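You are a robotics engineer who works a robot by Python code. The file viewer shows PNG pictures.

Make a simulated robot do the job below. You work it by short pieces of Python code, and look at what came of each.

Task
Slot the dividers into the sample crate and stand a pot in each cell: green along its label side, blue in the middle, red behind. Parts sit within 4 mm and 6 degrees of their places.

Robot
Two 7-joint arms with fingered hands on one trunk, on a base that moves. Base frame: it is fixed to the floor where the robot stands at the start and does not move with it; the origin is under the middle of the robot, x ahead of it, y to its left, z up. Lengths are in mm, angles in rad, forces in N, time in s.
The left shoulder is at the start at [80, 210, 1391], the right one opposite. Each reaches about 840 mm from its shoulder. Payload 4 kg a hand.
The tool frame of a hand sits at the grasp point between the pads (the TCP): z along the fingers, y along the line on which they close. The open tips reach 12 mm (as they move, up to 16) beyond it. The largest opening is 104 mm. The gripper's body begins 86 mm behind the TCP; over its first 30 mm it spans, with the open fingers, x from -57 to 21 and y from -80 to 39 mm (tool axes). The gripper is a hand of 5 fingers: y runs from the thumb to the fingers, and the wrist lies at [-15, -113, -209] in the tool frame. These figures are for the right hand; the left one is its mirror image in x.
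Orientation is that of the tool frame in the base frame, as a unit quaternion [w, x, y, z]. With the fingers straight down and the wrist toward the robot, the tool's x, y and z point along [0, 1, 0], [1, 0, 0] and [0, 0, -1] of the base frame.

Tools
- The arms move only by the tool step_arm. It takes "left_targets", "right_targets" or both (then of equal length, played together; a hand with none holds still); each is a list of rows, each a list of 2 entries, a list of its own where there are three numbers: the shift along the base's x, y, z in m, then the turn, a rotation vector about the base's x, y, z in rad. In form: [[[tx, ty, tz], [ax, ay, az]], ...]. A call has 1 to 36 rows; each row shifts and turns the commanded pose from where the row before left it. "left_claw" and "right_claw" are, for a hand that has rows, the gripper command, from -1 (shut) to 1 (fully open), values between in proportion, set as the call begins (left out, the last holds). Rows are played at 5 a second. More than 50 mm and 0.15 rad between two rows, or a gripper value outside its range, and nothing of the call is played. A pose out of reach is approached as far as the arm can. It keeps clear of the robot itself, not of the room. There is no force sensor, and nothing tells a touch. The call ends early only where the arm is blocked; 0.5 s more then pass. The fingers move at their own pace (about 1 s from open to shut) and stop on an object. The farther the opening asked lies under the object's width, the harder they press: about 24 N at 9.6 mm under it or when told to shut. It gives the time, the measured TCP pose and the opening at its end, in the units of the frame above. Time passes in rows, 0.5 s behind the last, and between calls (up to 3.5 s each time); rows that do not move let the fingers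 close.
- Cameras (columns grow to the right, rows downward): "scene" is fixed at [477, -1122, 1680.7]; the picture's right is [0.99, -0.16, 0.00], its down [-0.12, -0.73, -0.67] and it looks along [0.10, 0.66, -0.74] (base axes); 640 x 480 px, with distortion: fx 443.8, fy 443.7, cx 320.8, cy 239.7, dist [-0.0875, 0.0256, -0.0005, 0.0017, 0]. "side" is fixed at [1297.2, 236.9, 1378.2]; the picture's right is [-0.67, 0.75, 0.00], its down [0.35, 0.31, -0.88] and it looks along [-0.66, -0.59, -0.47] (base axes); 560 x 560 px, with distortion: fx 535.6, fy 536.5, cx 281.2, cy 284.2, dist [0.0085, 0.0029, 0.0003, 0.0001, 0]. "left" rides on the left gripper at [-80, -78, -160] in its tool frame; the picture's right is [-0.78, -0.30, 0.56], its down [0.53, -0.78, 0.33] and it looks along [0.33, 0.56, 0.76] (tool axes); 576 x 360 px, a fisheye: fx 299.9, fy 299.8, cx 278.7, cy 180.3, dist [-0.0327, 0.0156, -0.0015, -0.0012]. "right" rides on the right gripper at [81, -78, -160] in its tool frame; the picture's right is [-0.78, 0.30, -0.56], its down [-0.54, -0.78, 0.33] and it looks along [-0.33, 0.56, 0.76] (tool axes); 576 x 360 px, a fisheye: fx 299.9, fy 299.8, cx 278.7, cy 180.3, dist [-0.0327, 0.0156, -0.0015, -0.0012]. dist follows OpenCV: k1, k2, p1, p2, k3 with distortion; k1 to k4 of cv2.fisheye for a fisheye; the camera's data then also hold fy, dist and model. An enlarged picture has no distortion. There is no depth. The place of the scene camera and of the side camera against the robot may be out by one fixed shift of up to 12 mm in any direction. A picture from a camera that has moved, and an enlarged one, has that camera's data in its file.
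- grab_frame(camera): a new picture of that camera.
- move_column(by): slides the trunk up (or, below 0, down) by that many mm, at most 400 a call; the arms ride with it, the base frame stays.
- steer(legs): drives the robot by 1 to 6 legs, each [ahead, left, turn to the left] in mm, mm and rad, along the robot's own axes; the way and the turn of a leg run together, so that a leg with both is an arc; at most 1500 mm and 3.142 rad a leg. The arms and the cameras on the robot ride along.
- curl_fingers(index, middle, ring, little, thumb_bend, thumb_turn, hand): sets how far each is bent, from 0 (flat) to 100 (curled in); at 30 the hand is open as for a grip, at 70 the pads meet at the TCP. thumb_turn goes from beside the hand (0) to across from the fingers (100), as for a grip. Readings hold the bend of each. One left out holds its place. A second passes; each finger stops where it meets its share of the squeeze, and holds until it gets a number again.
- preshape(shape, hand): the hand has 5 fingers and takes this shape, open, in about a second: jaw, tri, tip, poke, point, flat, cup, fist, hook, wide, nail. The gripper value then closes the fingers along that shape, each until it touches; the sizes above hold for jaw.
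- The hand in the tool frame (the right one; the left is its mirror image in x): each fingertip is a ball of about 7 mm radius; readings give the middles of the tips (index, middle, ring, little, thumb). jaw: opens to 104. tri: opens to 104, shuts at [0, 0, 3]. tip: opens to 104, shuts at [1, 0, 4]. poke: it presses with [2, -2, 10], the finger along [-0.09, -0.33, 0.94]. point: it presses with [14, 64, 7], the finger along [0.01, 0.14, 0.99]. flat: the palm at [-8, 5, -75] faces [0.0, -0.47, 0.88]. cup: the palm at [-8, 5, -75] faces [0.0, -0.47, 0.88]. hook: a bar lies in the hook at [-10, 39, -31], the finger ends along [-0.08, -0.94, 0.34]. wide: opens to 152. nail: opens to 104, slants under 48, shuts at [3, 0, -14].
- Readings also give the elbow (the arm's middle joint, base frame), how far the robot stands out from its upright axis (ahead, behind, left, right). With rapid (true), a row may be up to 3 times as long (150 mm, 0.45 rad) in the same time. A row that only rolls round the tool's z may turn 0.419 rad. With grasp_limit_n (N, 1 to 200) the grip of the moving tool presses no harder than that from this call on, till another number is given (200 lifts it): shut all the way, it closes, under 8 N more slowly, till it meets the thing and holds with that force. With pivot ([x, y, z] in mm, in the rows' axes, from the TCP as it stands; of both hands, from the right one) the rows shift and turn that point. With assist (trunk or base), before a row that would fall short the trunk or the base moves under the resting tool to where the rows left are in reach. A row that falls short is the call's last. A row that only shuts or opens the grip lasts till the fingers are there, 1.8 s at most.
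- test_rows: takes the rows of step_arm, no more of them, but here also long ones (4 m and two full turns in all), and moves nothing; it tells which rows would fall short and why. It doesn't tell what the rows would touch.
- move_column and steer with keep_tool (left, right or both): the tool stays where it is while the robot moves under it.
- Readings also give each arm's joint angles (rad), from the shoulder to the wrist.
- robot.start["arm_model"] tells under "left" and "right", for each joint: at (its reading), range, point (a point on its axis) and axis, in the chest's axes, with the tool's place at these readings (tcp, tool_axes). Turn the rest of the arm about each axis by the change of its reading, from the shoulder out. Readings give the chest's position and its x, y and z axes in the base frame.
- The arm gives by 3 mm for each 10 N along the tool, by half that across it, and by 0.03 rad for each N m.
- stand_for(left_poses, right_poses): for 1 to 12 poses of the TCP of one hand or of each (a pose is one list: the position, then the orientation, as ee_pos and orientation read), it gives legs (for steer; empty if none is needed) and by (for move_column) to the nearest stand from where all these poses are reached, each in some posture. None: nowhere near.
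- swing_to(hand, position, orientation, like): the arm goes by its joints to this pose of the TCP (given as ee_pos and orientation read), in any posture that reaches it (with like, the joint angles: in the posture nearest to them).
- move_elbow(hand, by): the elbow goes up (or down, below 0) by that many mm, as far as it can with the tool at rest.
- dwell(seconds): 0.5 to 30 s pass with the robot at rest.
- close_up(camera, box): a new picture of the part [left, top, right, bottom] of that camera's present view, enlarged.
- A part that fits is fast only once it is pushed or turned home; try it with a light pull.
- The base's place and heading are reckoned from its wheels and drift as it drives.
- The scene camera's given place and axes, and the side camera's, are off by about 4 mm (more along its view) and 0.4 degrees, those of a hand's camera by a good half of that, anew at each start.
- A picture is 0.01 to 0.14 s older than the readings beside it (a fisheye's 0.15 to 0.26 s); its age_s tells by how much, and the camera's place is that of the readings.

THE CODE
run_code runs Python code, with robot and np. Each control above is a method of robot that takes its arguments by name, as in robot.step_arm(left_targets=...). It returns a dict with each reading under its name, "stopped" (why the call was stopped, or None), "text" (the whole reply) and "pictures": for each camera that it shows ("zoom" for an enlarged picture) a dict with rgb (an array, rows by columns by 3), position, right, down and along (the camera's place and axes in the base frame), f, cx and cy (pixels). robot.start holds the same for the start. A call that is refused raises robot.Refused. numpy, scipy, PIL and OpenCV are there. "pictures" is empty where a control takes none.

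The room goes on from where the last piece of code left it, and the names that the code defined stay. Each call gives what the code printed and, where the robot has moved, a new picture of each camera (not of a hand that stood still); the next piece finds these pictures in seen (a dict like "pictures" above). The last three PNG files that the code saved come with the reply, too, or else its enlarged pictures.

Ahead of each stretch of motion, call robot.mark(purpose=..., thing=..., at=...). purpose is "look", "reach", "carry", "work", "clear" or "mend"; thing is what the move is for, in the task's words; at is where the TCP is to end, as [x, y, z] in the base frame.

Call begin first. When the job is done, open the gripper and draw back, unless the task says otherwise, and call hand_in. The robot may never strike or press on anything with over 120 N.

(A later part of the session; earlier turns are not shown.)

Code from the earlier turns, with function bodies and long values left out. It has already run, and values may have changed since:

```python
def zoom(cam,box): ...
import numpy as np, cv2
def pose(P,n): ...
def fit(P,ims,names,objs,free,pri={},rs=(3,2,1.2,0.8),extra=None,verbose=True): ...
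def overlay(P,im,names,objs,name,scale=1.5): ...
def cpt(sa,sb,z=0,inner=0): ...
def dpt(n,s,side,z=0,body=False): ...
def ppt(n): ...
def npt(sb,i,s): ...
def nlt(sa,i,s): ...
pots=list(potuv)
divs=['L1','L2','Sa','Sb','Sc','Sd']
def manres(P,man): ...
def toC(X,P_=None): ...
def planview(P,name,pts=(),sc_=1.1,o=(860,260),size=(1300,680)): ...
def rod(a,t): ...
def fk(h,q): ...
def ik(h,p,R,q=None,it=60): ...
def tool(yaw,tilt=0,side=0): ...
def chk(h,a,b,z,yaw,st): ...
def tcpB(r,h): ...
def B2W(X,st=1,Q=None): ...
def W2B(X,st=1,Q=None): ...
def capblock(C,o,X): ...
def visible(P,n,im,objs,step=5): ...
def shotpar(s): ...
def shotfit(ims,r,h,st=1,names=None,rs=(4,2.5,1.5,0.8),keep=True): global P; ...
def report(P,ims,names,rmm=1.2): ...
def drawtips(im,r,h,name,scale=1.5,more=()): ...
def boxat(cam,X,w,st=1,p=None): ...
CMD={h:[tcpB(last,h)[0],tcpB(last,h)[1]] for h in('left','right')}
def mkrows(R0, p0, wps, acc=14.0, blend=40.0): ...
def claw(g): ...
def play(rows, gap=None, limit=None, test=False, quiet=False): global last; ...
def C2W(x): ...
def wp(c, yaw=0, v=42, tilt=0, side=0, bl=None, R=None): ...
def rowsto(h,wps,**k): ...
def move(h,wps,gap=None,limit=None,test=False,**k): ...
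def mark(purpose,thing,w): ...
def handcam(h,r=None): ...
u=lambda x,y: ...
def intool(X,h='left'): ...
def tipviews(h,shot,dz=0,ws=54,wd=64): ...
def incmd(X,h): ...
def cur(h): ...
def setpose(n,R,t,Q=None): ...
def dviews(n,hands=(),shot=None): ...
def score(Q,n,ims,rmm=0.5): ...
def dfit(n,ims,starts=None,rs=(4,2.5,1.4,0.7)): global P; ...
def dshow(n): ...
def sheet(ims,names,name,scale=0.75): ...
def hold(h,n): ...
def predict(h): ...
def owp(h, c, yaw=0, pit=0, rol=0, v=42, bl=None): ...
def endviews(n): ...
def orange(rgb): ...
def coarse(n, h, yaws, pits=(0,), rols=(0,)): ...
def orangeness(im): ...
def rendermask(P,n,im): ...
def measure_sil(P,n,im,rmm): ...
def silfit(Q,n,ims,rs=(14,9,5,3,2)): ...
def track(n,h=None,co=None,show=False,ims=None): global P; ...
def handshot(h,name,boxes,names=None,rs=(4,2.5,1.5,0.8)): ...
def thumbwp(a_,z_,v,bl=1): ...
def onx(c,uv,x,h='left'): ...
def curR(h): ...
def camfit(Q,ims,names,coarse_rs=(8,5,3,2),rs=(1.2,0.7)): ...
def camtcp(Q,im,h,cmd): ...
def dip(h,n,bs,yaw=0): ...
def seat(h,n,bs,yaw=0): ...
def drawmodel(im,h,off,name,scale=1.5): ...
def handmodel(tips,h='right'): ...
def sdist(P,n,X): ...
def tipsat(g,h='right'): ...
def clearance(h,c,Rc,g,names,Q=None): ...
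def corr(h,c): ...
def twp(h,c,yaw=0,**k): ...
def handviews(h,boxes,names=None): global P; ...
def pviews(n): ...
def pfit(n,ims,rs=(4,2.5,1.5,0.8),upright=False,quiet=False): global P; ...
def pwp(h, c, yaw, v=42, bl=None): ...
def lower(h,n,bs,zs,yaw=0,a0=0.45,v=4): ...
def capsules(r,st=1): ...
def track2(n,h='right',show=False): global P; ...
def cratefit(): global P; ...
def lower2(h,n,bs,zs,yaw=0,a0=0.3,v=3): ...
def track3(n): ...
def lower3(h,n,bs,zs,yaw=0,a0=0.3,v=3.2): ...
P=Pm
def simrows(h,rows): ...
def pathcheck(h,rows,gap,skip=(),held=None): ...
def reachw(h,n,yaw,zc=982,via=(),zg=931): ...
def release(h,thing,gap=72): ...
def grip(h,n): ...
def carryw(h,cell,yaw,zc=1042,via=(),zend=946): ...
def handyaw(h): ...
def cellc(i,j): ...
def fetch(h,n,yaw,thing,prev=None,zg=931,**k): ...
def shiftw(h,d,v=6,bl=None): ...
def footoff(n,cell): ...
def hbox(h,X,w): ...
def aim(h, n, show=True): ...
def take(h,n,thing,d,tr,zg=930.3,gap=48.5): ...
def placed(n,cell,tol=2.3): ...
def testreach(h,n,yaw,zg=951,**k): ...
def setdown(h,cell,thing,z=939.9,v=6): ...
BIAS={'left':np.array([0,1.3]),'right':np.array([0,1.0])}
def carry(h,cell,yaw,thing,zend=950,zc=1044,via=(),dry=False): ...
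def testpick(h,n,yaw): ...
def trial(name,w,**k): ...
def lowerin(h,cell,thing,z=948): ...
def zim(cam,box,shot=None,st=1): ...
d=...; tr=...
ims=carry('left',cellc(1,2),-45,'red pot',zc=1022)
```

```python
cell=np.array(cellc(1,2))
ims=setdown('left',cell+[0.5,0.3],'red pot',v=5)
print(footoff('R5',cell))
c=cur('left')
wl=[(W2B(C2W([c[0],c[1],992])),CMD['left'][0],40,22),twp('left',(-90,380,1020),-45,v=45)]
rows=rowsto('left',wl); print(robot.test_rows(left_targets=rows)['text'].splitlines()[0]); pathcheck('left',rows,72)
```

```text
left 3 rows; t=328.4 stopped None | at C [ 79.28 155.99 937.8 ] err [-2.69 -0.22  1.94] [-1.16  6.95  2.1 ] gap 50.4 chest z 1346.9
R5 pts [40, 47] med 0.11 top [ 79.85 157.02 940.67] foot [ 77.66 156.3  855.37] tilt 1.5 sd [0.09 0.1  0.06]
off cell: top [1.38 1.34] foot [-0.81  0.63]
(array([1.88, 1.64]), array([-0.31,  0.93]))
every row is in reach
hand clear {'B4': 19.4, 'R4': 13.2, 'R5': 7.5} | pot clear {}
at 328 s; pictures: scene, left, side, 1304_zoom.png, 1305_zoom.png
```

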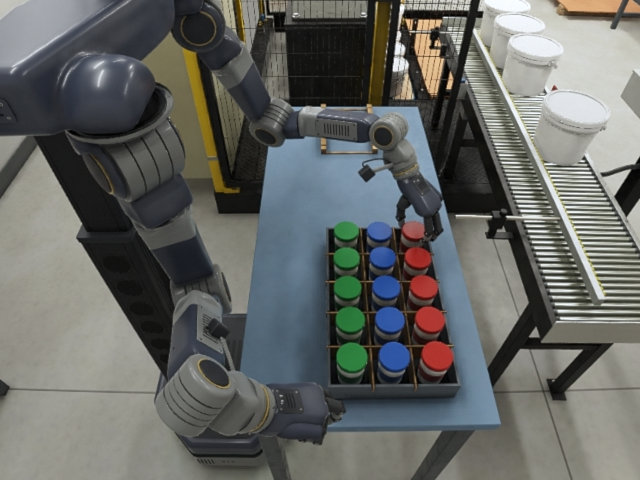

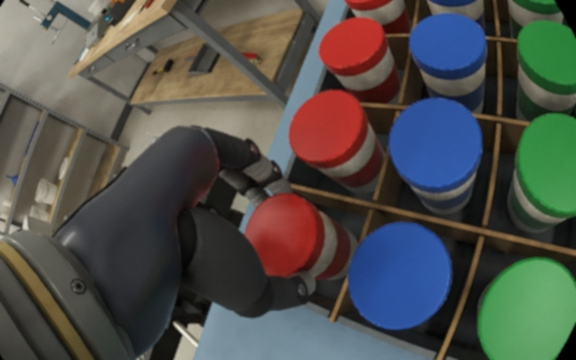

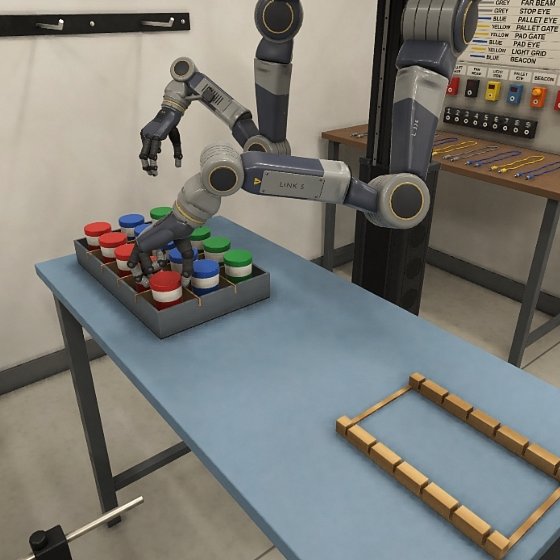

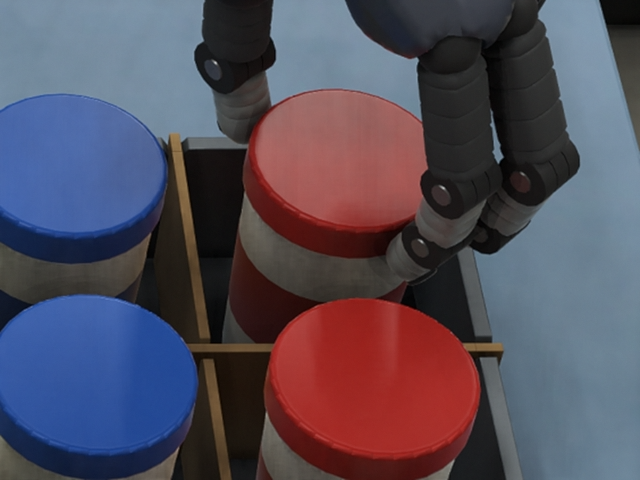

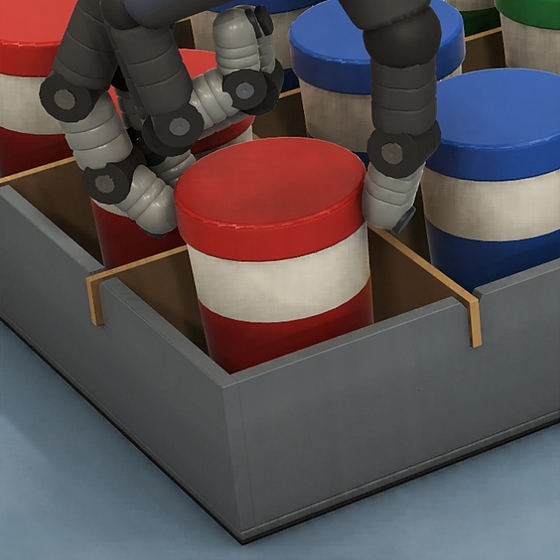

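```python
release('left','red pot')
c=cur('left')
wl=[(W2B(C2W([c[0],c[1],992])),CMD['left'][0],40,22),twp('left',(-90,380,1020),-45,v=45)]
mark('clear','red pot',wl[-1]); move('left',wl)
old=(P['crate.x'],P['crate.y'],P['crate.yaw']); cratefit(); print('crate moved',np.array([P['crate.x'],P['crate.y'],P['crate.yaw']])-old)
for n in sorted(pots):
    k,m=pfit(n,pviews(n),quiet=True); R,t=pose(P,n); top=toC(t); mid=toC(t+R@[0,0,-P['pH']/2])
    i,j=round(mid[0]/P['pa']),round(mid[1]/P['pb']); e=mid[:2]-[i*P['pa'],j*P['pb']]
    print(n,'cell',(i,j),'off',np.round(e,1),'= %.1f mm'%np.linalg.norm(e),'top z %.1f'%top[2],'tilt %.1f'%np.degrees(np.arccos(R[2,2])),'pts',k,'med %.2f'%m)
for n in divs:
    ims=dviews(n); dfit(n,ims,rs=(1.5,1,0.6))
z=[zoom('scene',[310,205,480,410]),zoom('side',[60,180,290,350])]
```

```text
left 1 rows; t=329.9 stopped None | at C [ 79.32 155.7  937.6 ] err [-2.69 -0.52  1.74] [-1.16  6.95  2.1 ] gap 72.4 chest z 1346.9
left 11 rows; t=332.7 stopped None | at C [ -88.46  380.47 1021.6 ] err [-3.39  0.08  2.3 ] [-3.15  3.18  2.1 ] gap 72.5 chest z 1347.0
pts 555 median px 0.3 in1px 0.97
crate moved [-0.02  0.03] -0.0023727219406242143
crate moved [-0.02  0.03 -0.  ]
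B1 cell (0, 0) off [-0.2 -0.7] = 0.7 mm top z 940.2 tilt 0.4 pts 113 med 0.25
B2 cell (0, -2) off [-0.2  0.3] = 0.4 mm top z 940.2 tilt 0.1 pts 122 med 0.20
B3 cell (0, -1) off [-0.9 -0.4] = 1.0 mm top z 940.2 tilt 0.4 pts 109 med 0.27
B4 cell (0, 2) off [-0.4 -0.1] = 0.4 mm top z 940.2 tilt 0.3 pts 126 med 0.15
B5 cell (0, 1) off [-0.5  0.4] = 0.6 mm top z 940.2 tilt 0.4 pts 111 med 0.32
G1 cell (-1, 1) off [-0.7 -0.8] = 1.1 mm top z 940.1 tilt 0.1 pts 113 med 0.28
G2 cell (-1, 0) off [-1.7 -1. ] = 1.9 mm top z 940.0 tilt 0.2 pts 108 med 0.29
G3 cell (-1, -1) off [0.4 0.4] = 0.6 mm top z 940.1 tilt 0.2 pts 112 med 0.23
G4 cell (-1, -2) off [ 0.  -0.6] = 0.6 mm top z 940.2 tilt 0.0 pts 120 med 0.20
G5 cell (-1, 2) off [1.9 1.3] = 2.3 mm top z 940.0 tilt 0.2 pts 127 med 0.23
R1 cell (1, -2) off [1.  0.8] = 1.3 mm top z 940.1 tilt 0.1 pts 127 med 0.17
R2 cell (1, -1) off [-0.5 -0.4] = 0.6 mm top z 940.2 tilt 0.4 pts 117 med 0.27
R3 cell (1, 0) off [-0.8 -0.4] = 0.9 mm top z 940.2 tilt 0.3 pts 120 med 0.27
R4 cell (1, 1) off [-2.1 -1.3] = 2.5 mm top z 940.2 tilt 0.3 pts 118 med 0.24
R5 cell (1, 2) off [0.  0.9] = 0.9 mm top z 940.1 tilt 0.2 pts 125 med 0.16
L1 score 180 of 188, median 0.06 px sd [0.09 0.23 0.52 0.31 3.2  5.47]
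  centre [-38.68  -0.74 904.7 ] yaw,pit,rol deg [90.01  0.01  0.11]
  bottom corners [ -38.73 -194.35  854.73] [-38.82 192.86 854.67] ear bottoms [ -38.66 -197.35  888.73] [-38.76 195.86 888.67]
L2 score 169 of 177, median 0.07 px sd [0.12 0.24 0.36 0.38 2.27 5.99]
  centre [ 39.07  -0.68 904.92] yaw,pit,rol deg [90.    0.08  0.13]
  bottom corners [  38.97 -194.36  855.2 ] [ 38.94 192.85 854.63] ear bottoms [  39.05 -197.31  889.21] [ 39.02 195.9  888.63]
Sa score 66 of 79, median 0.11 px sd [ 0.09  0.1   0.11  1.44  1.59 31.75]
  centre [  0.29 -39.36 904.8 ] yaw,pit,rol deg [180.01   0.02   0.47]
  bottom corners [116.18 -39.76 854.84] [-115.57  -39.78  854.76] ear bottoms [119.17 -39.48 888.84] [-118.58  -39.5   888.76]
Sb score 74 of 79, median 0.09 px sd [ 0.1   0.11  0.11  1.47  1.48 29.55]
  centre [ -0.12  38.31 904.8 ] yaw,pit,rol deg [-0.   -0.03 -0.61]
  bottom corners [-115.97   37.79  854.75] [115.78  37.77 854.85] ear bottoms [-118.99   38.15  888.75] [118.77  38.14 888.85]
Sc score 76 of 87, median 0.09 px sd [ 0.09  0.09  0.12  1.22  1.6  30.02]
  centre [   0.11 -117.    904.8 ] yaw,pit,rol deg [ 0.   -0.01 -0.5 ]
  bottom corners [-115.75 -117.44  854.77] [ 116.   -117.44  854.82] ear bottoms [-118.76 -117.14  888.77] [ 118.99 -117.14  888.82]
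Sd score 62 of 69, median 0.09 px sd [ 0.11  0.12  0.11  1.72  1.62 30.04]
  centre [  0.34 116.41 904.78] yaw,pit,rol deg [ 0.    0.03 -0.18]
  bottom corners [-115.57  116.26  854.84] [116.18 116.26 854.71] ear bottoms [-118.55  116.36  888.84] [119.2  116.37 888.71]
at 333 s; pictures: scene, left, side, 1374_zoom.png, 1375_zoom.png, 1376_zoom.png
```

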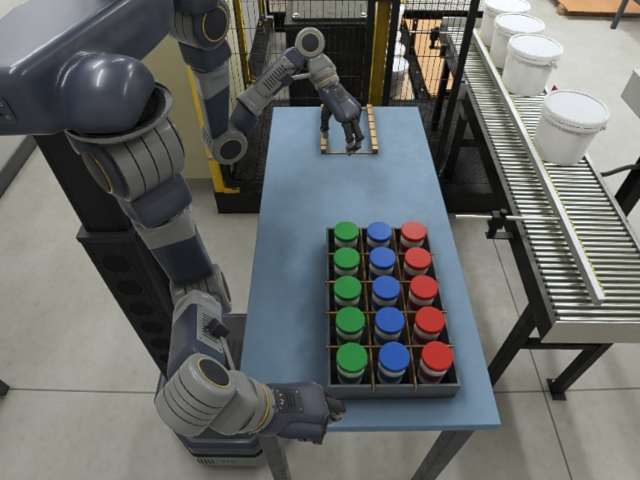

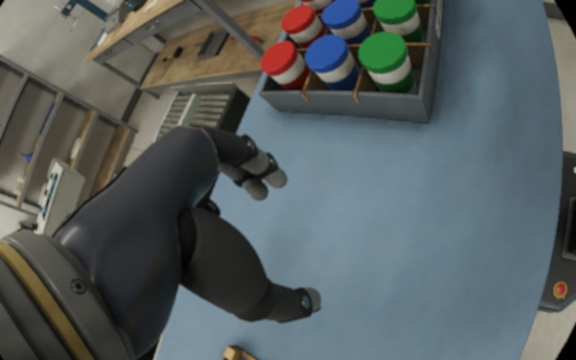

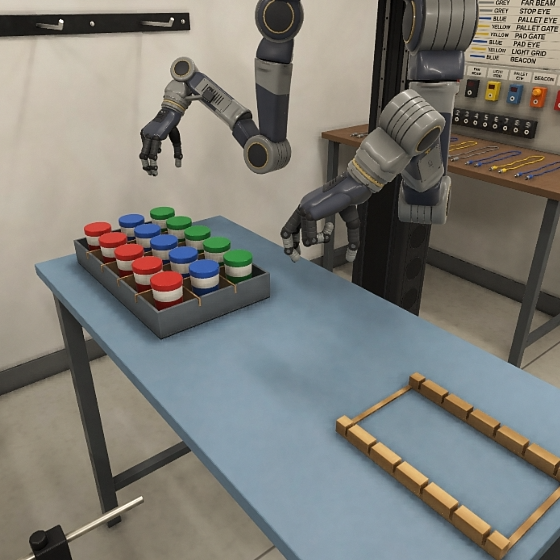

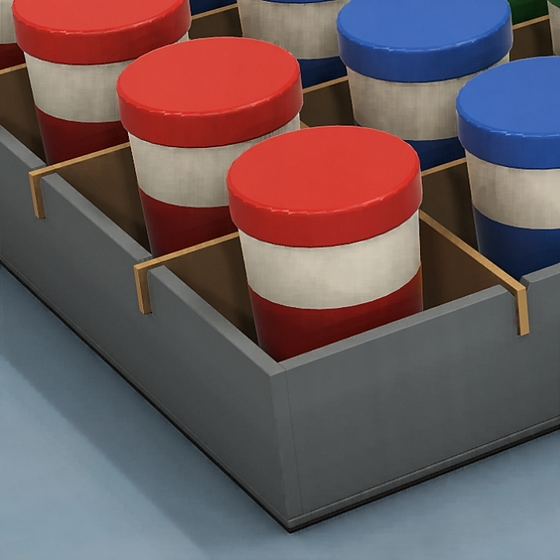

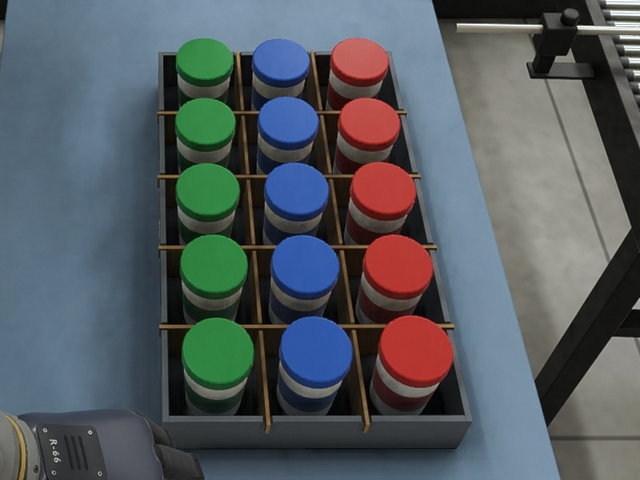

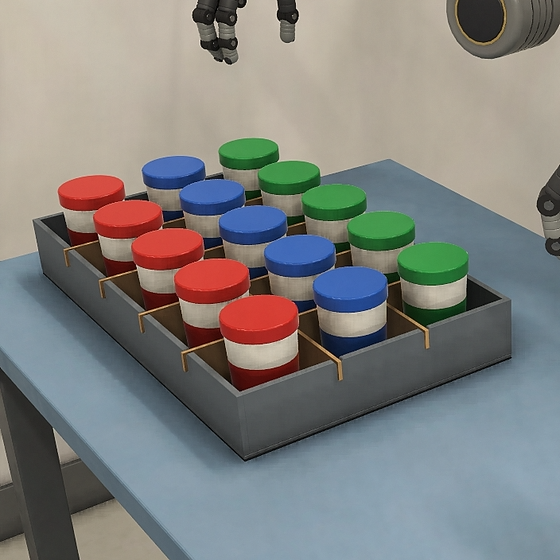

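Request:
hand_in()

```text
Handed in.
```

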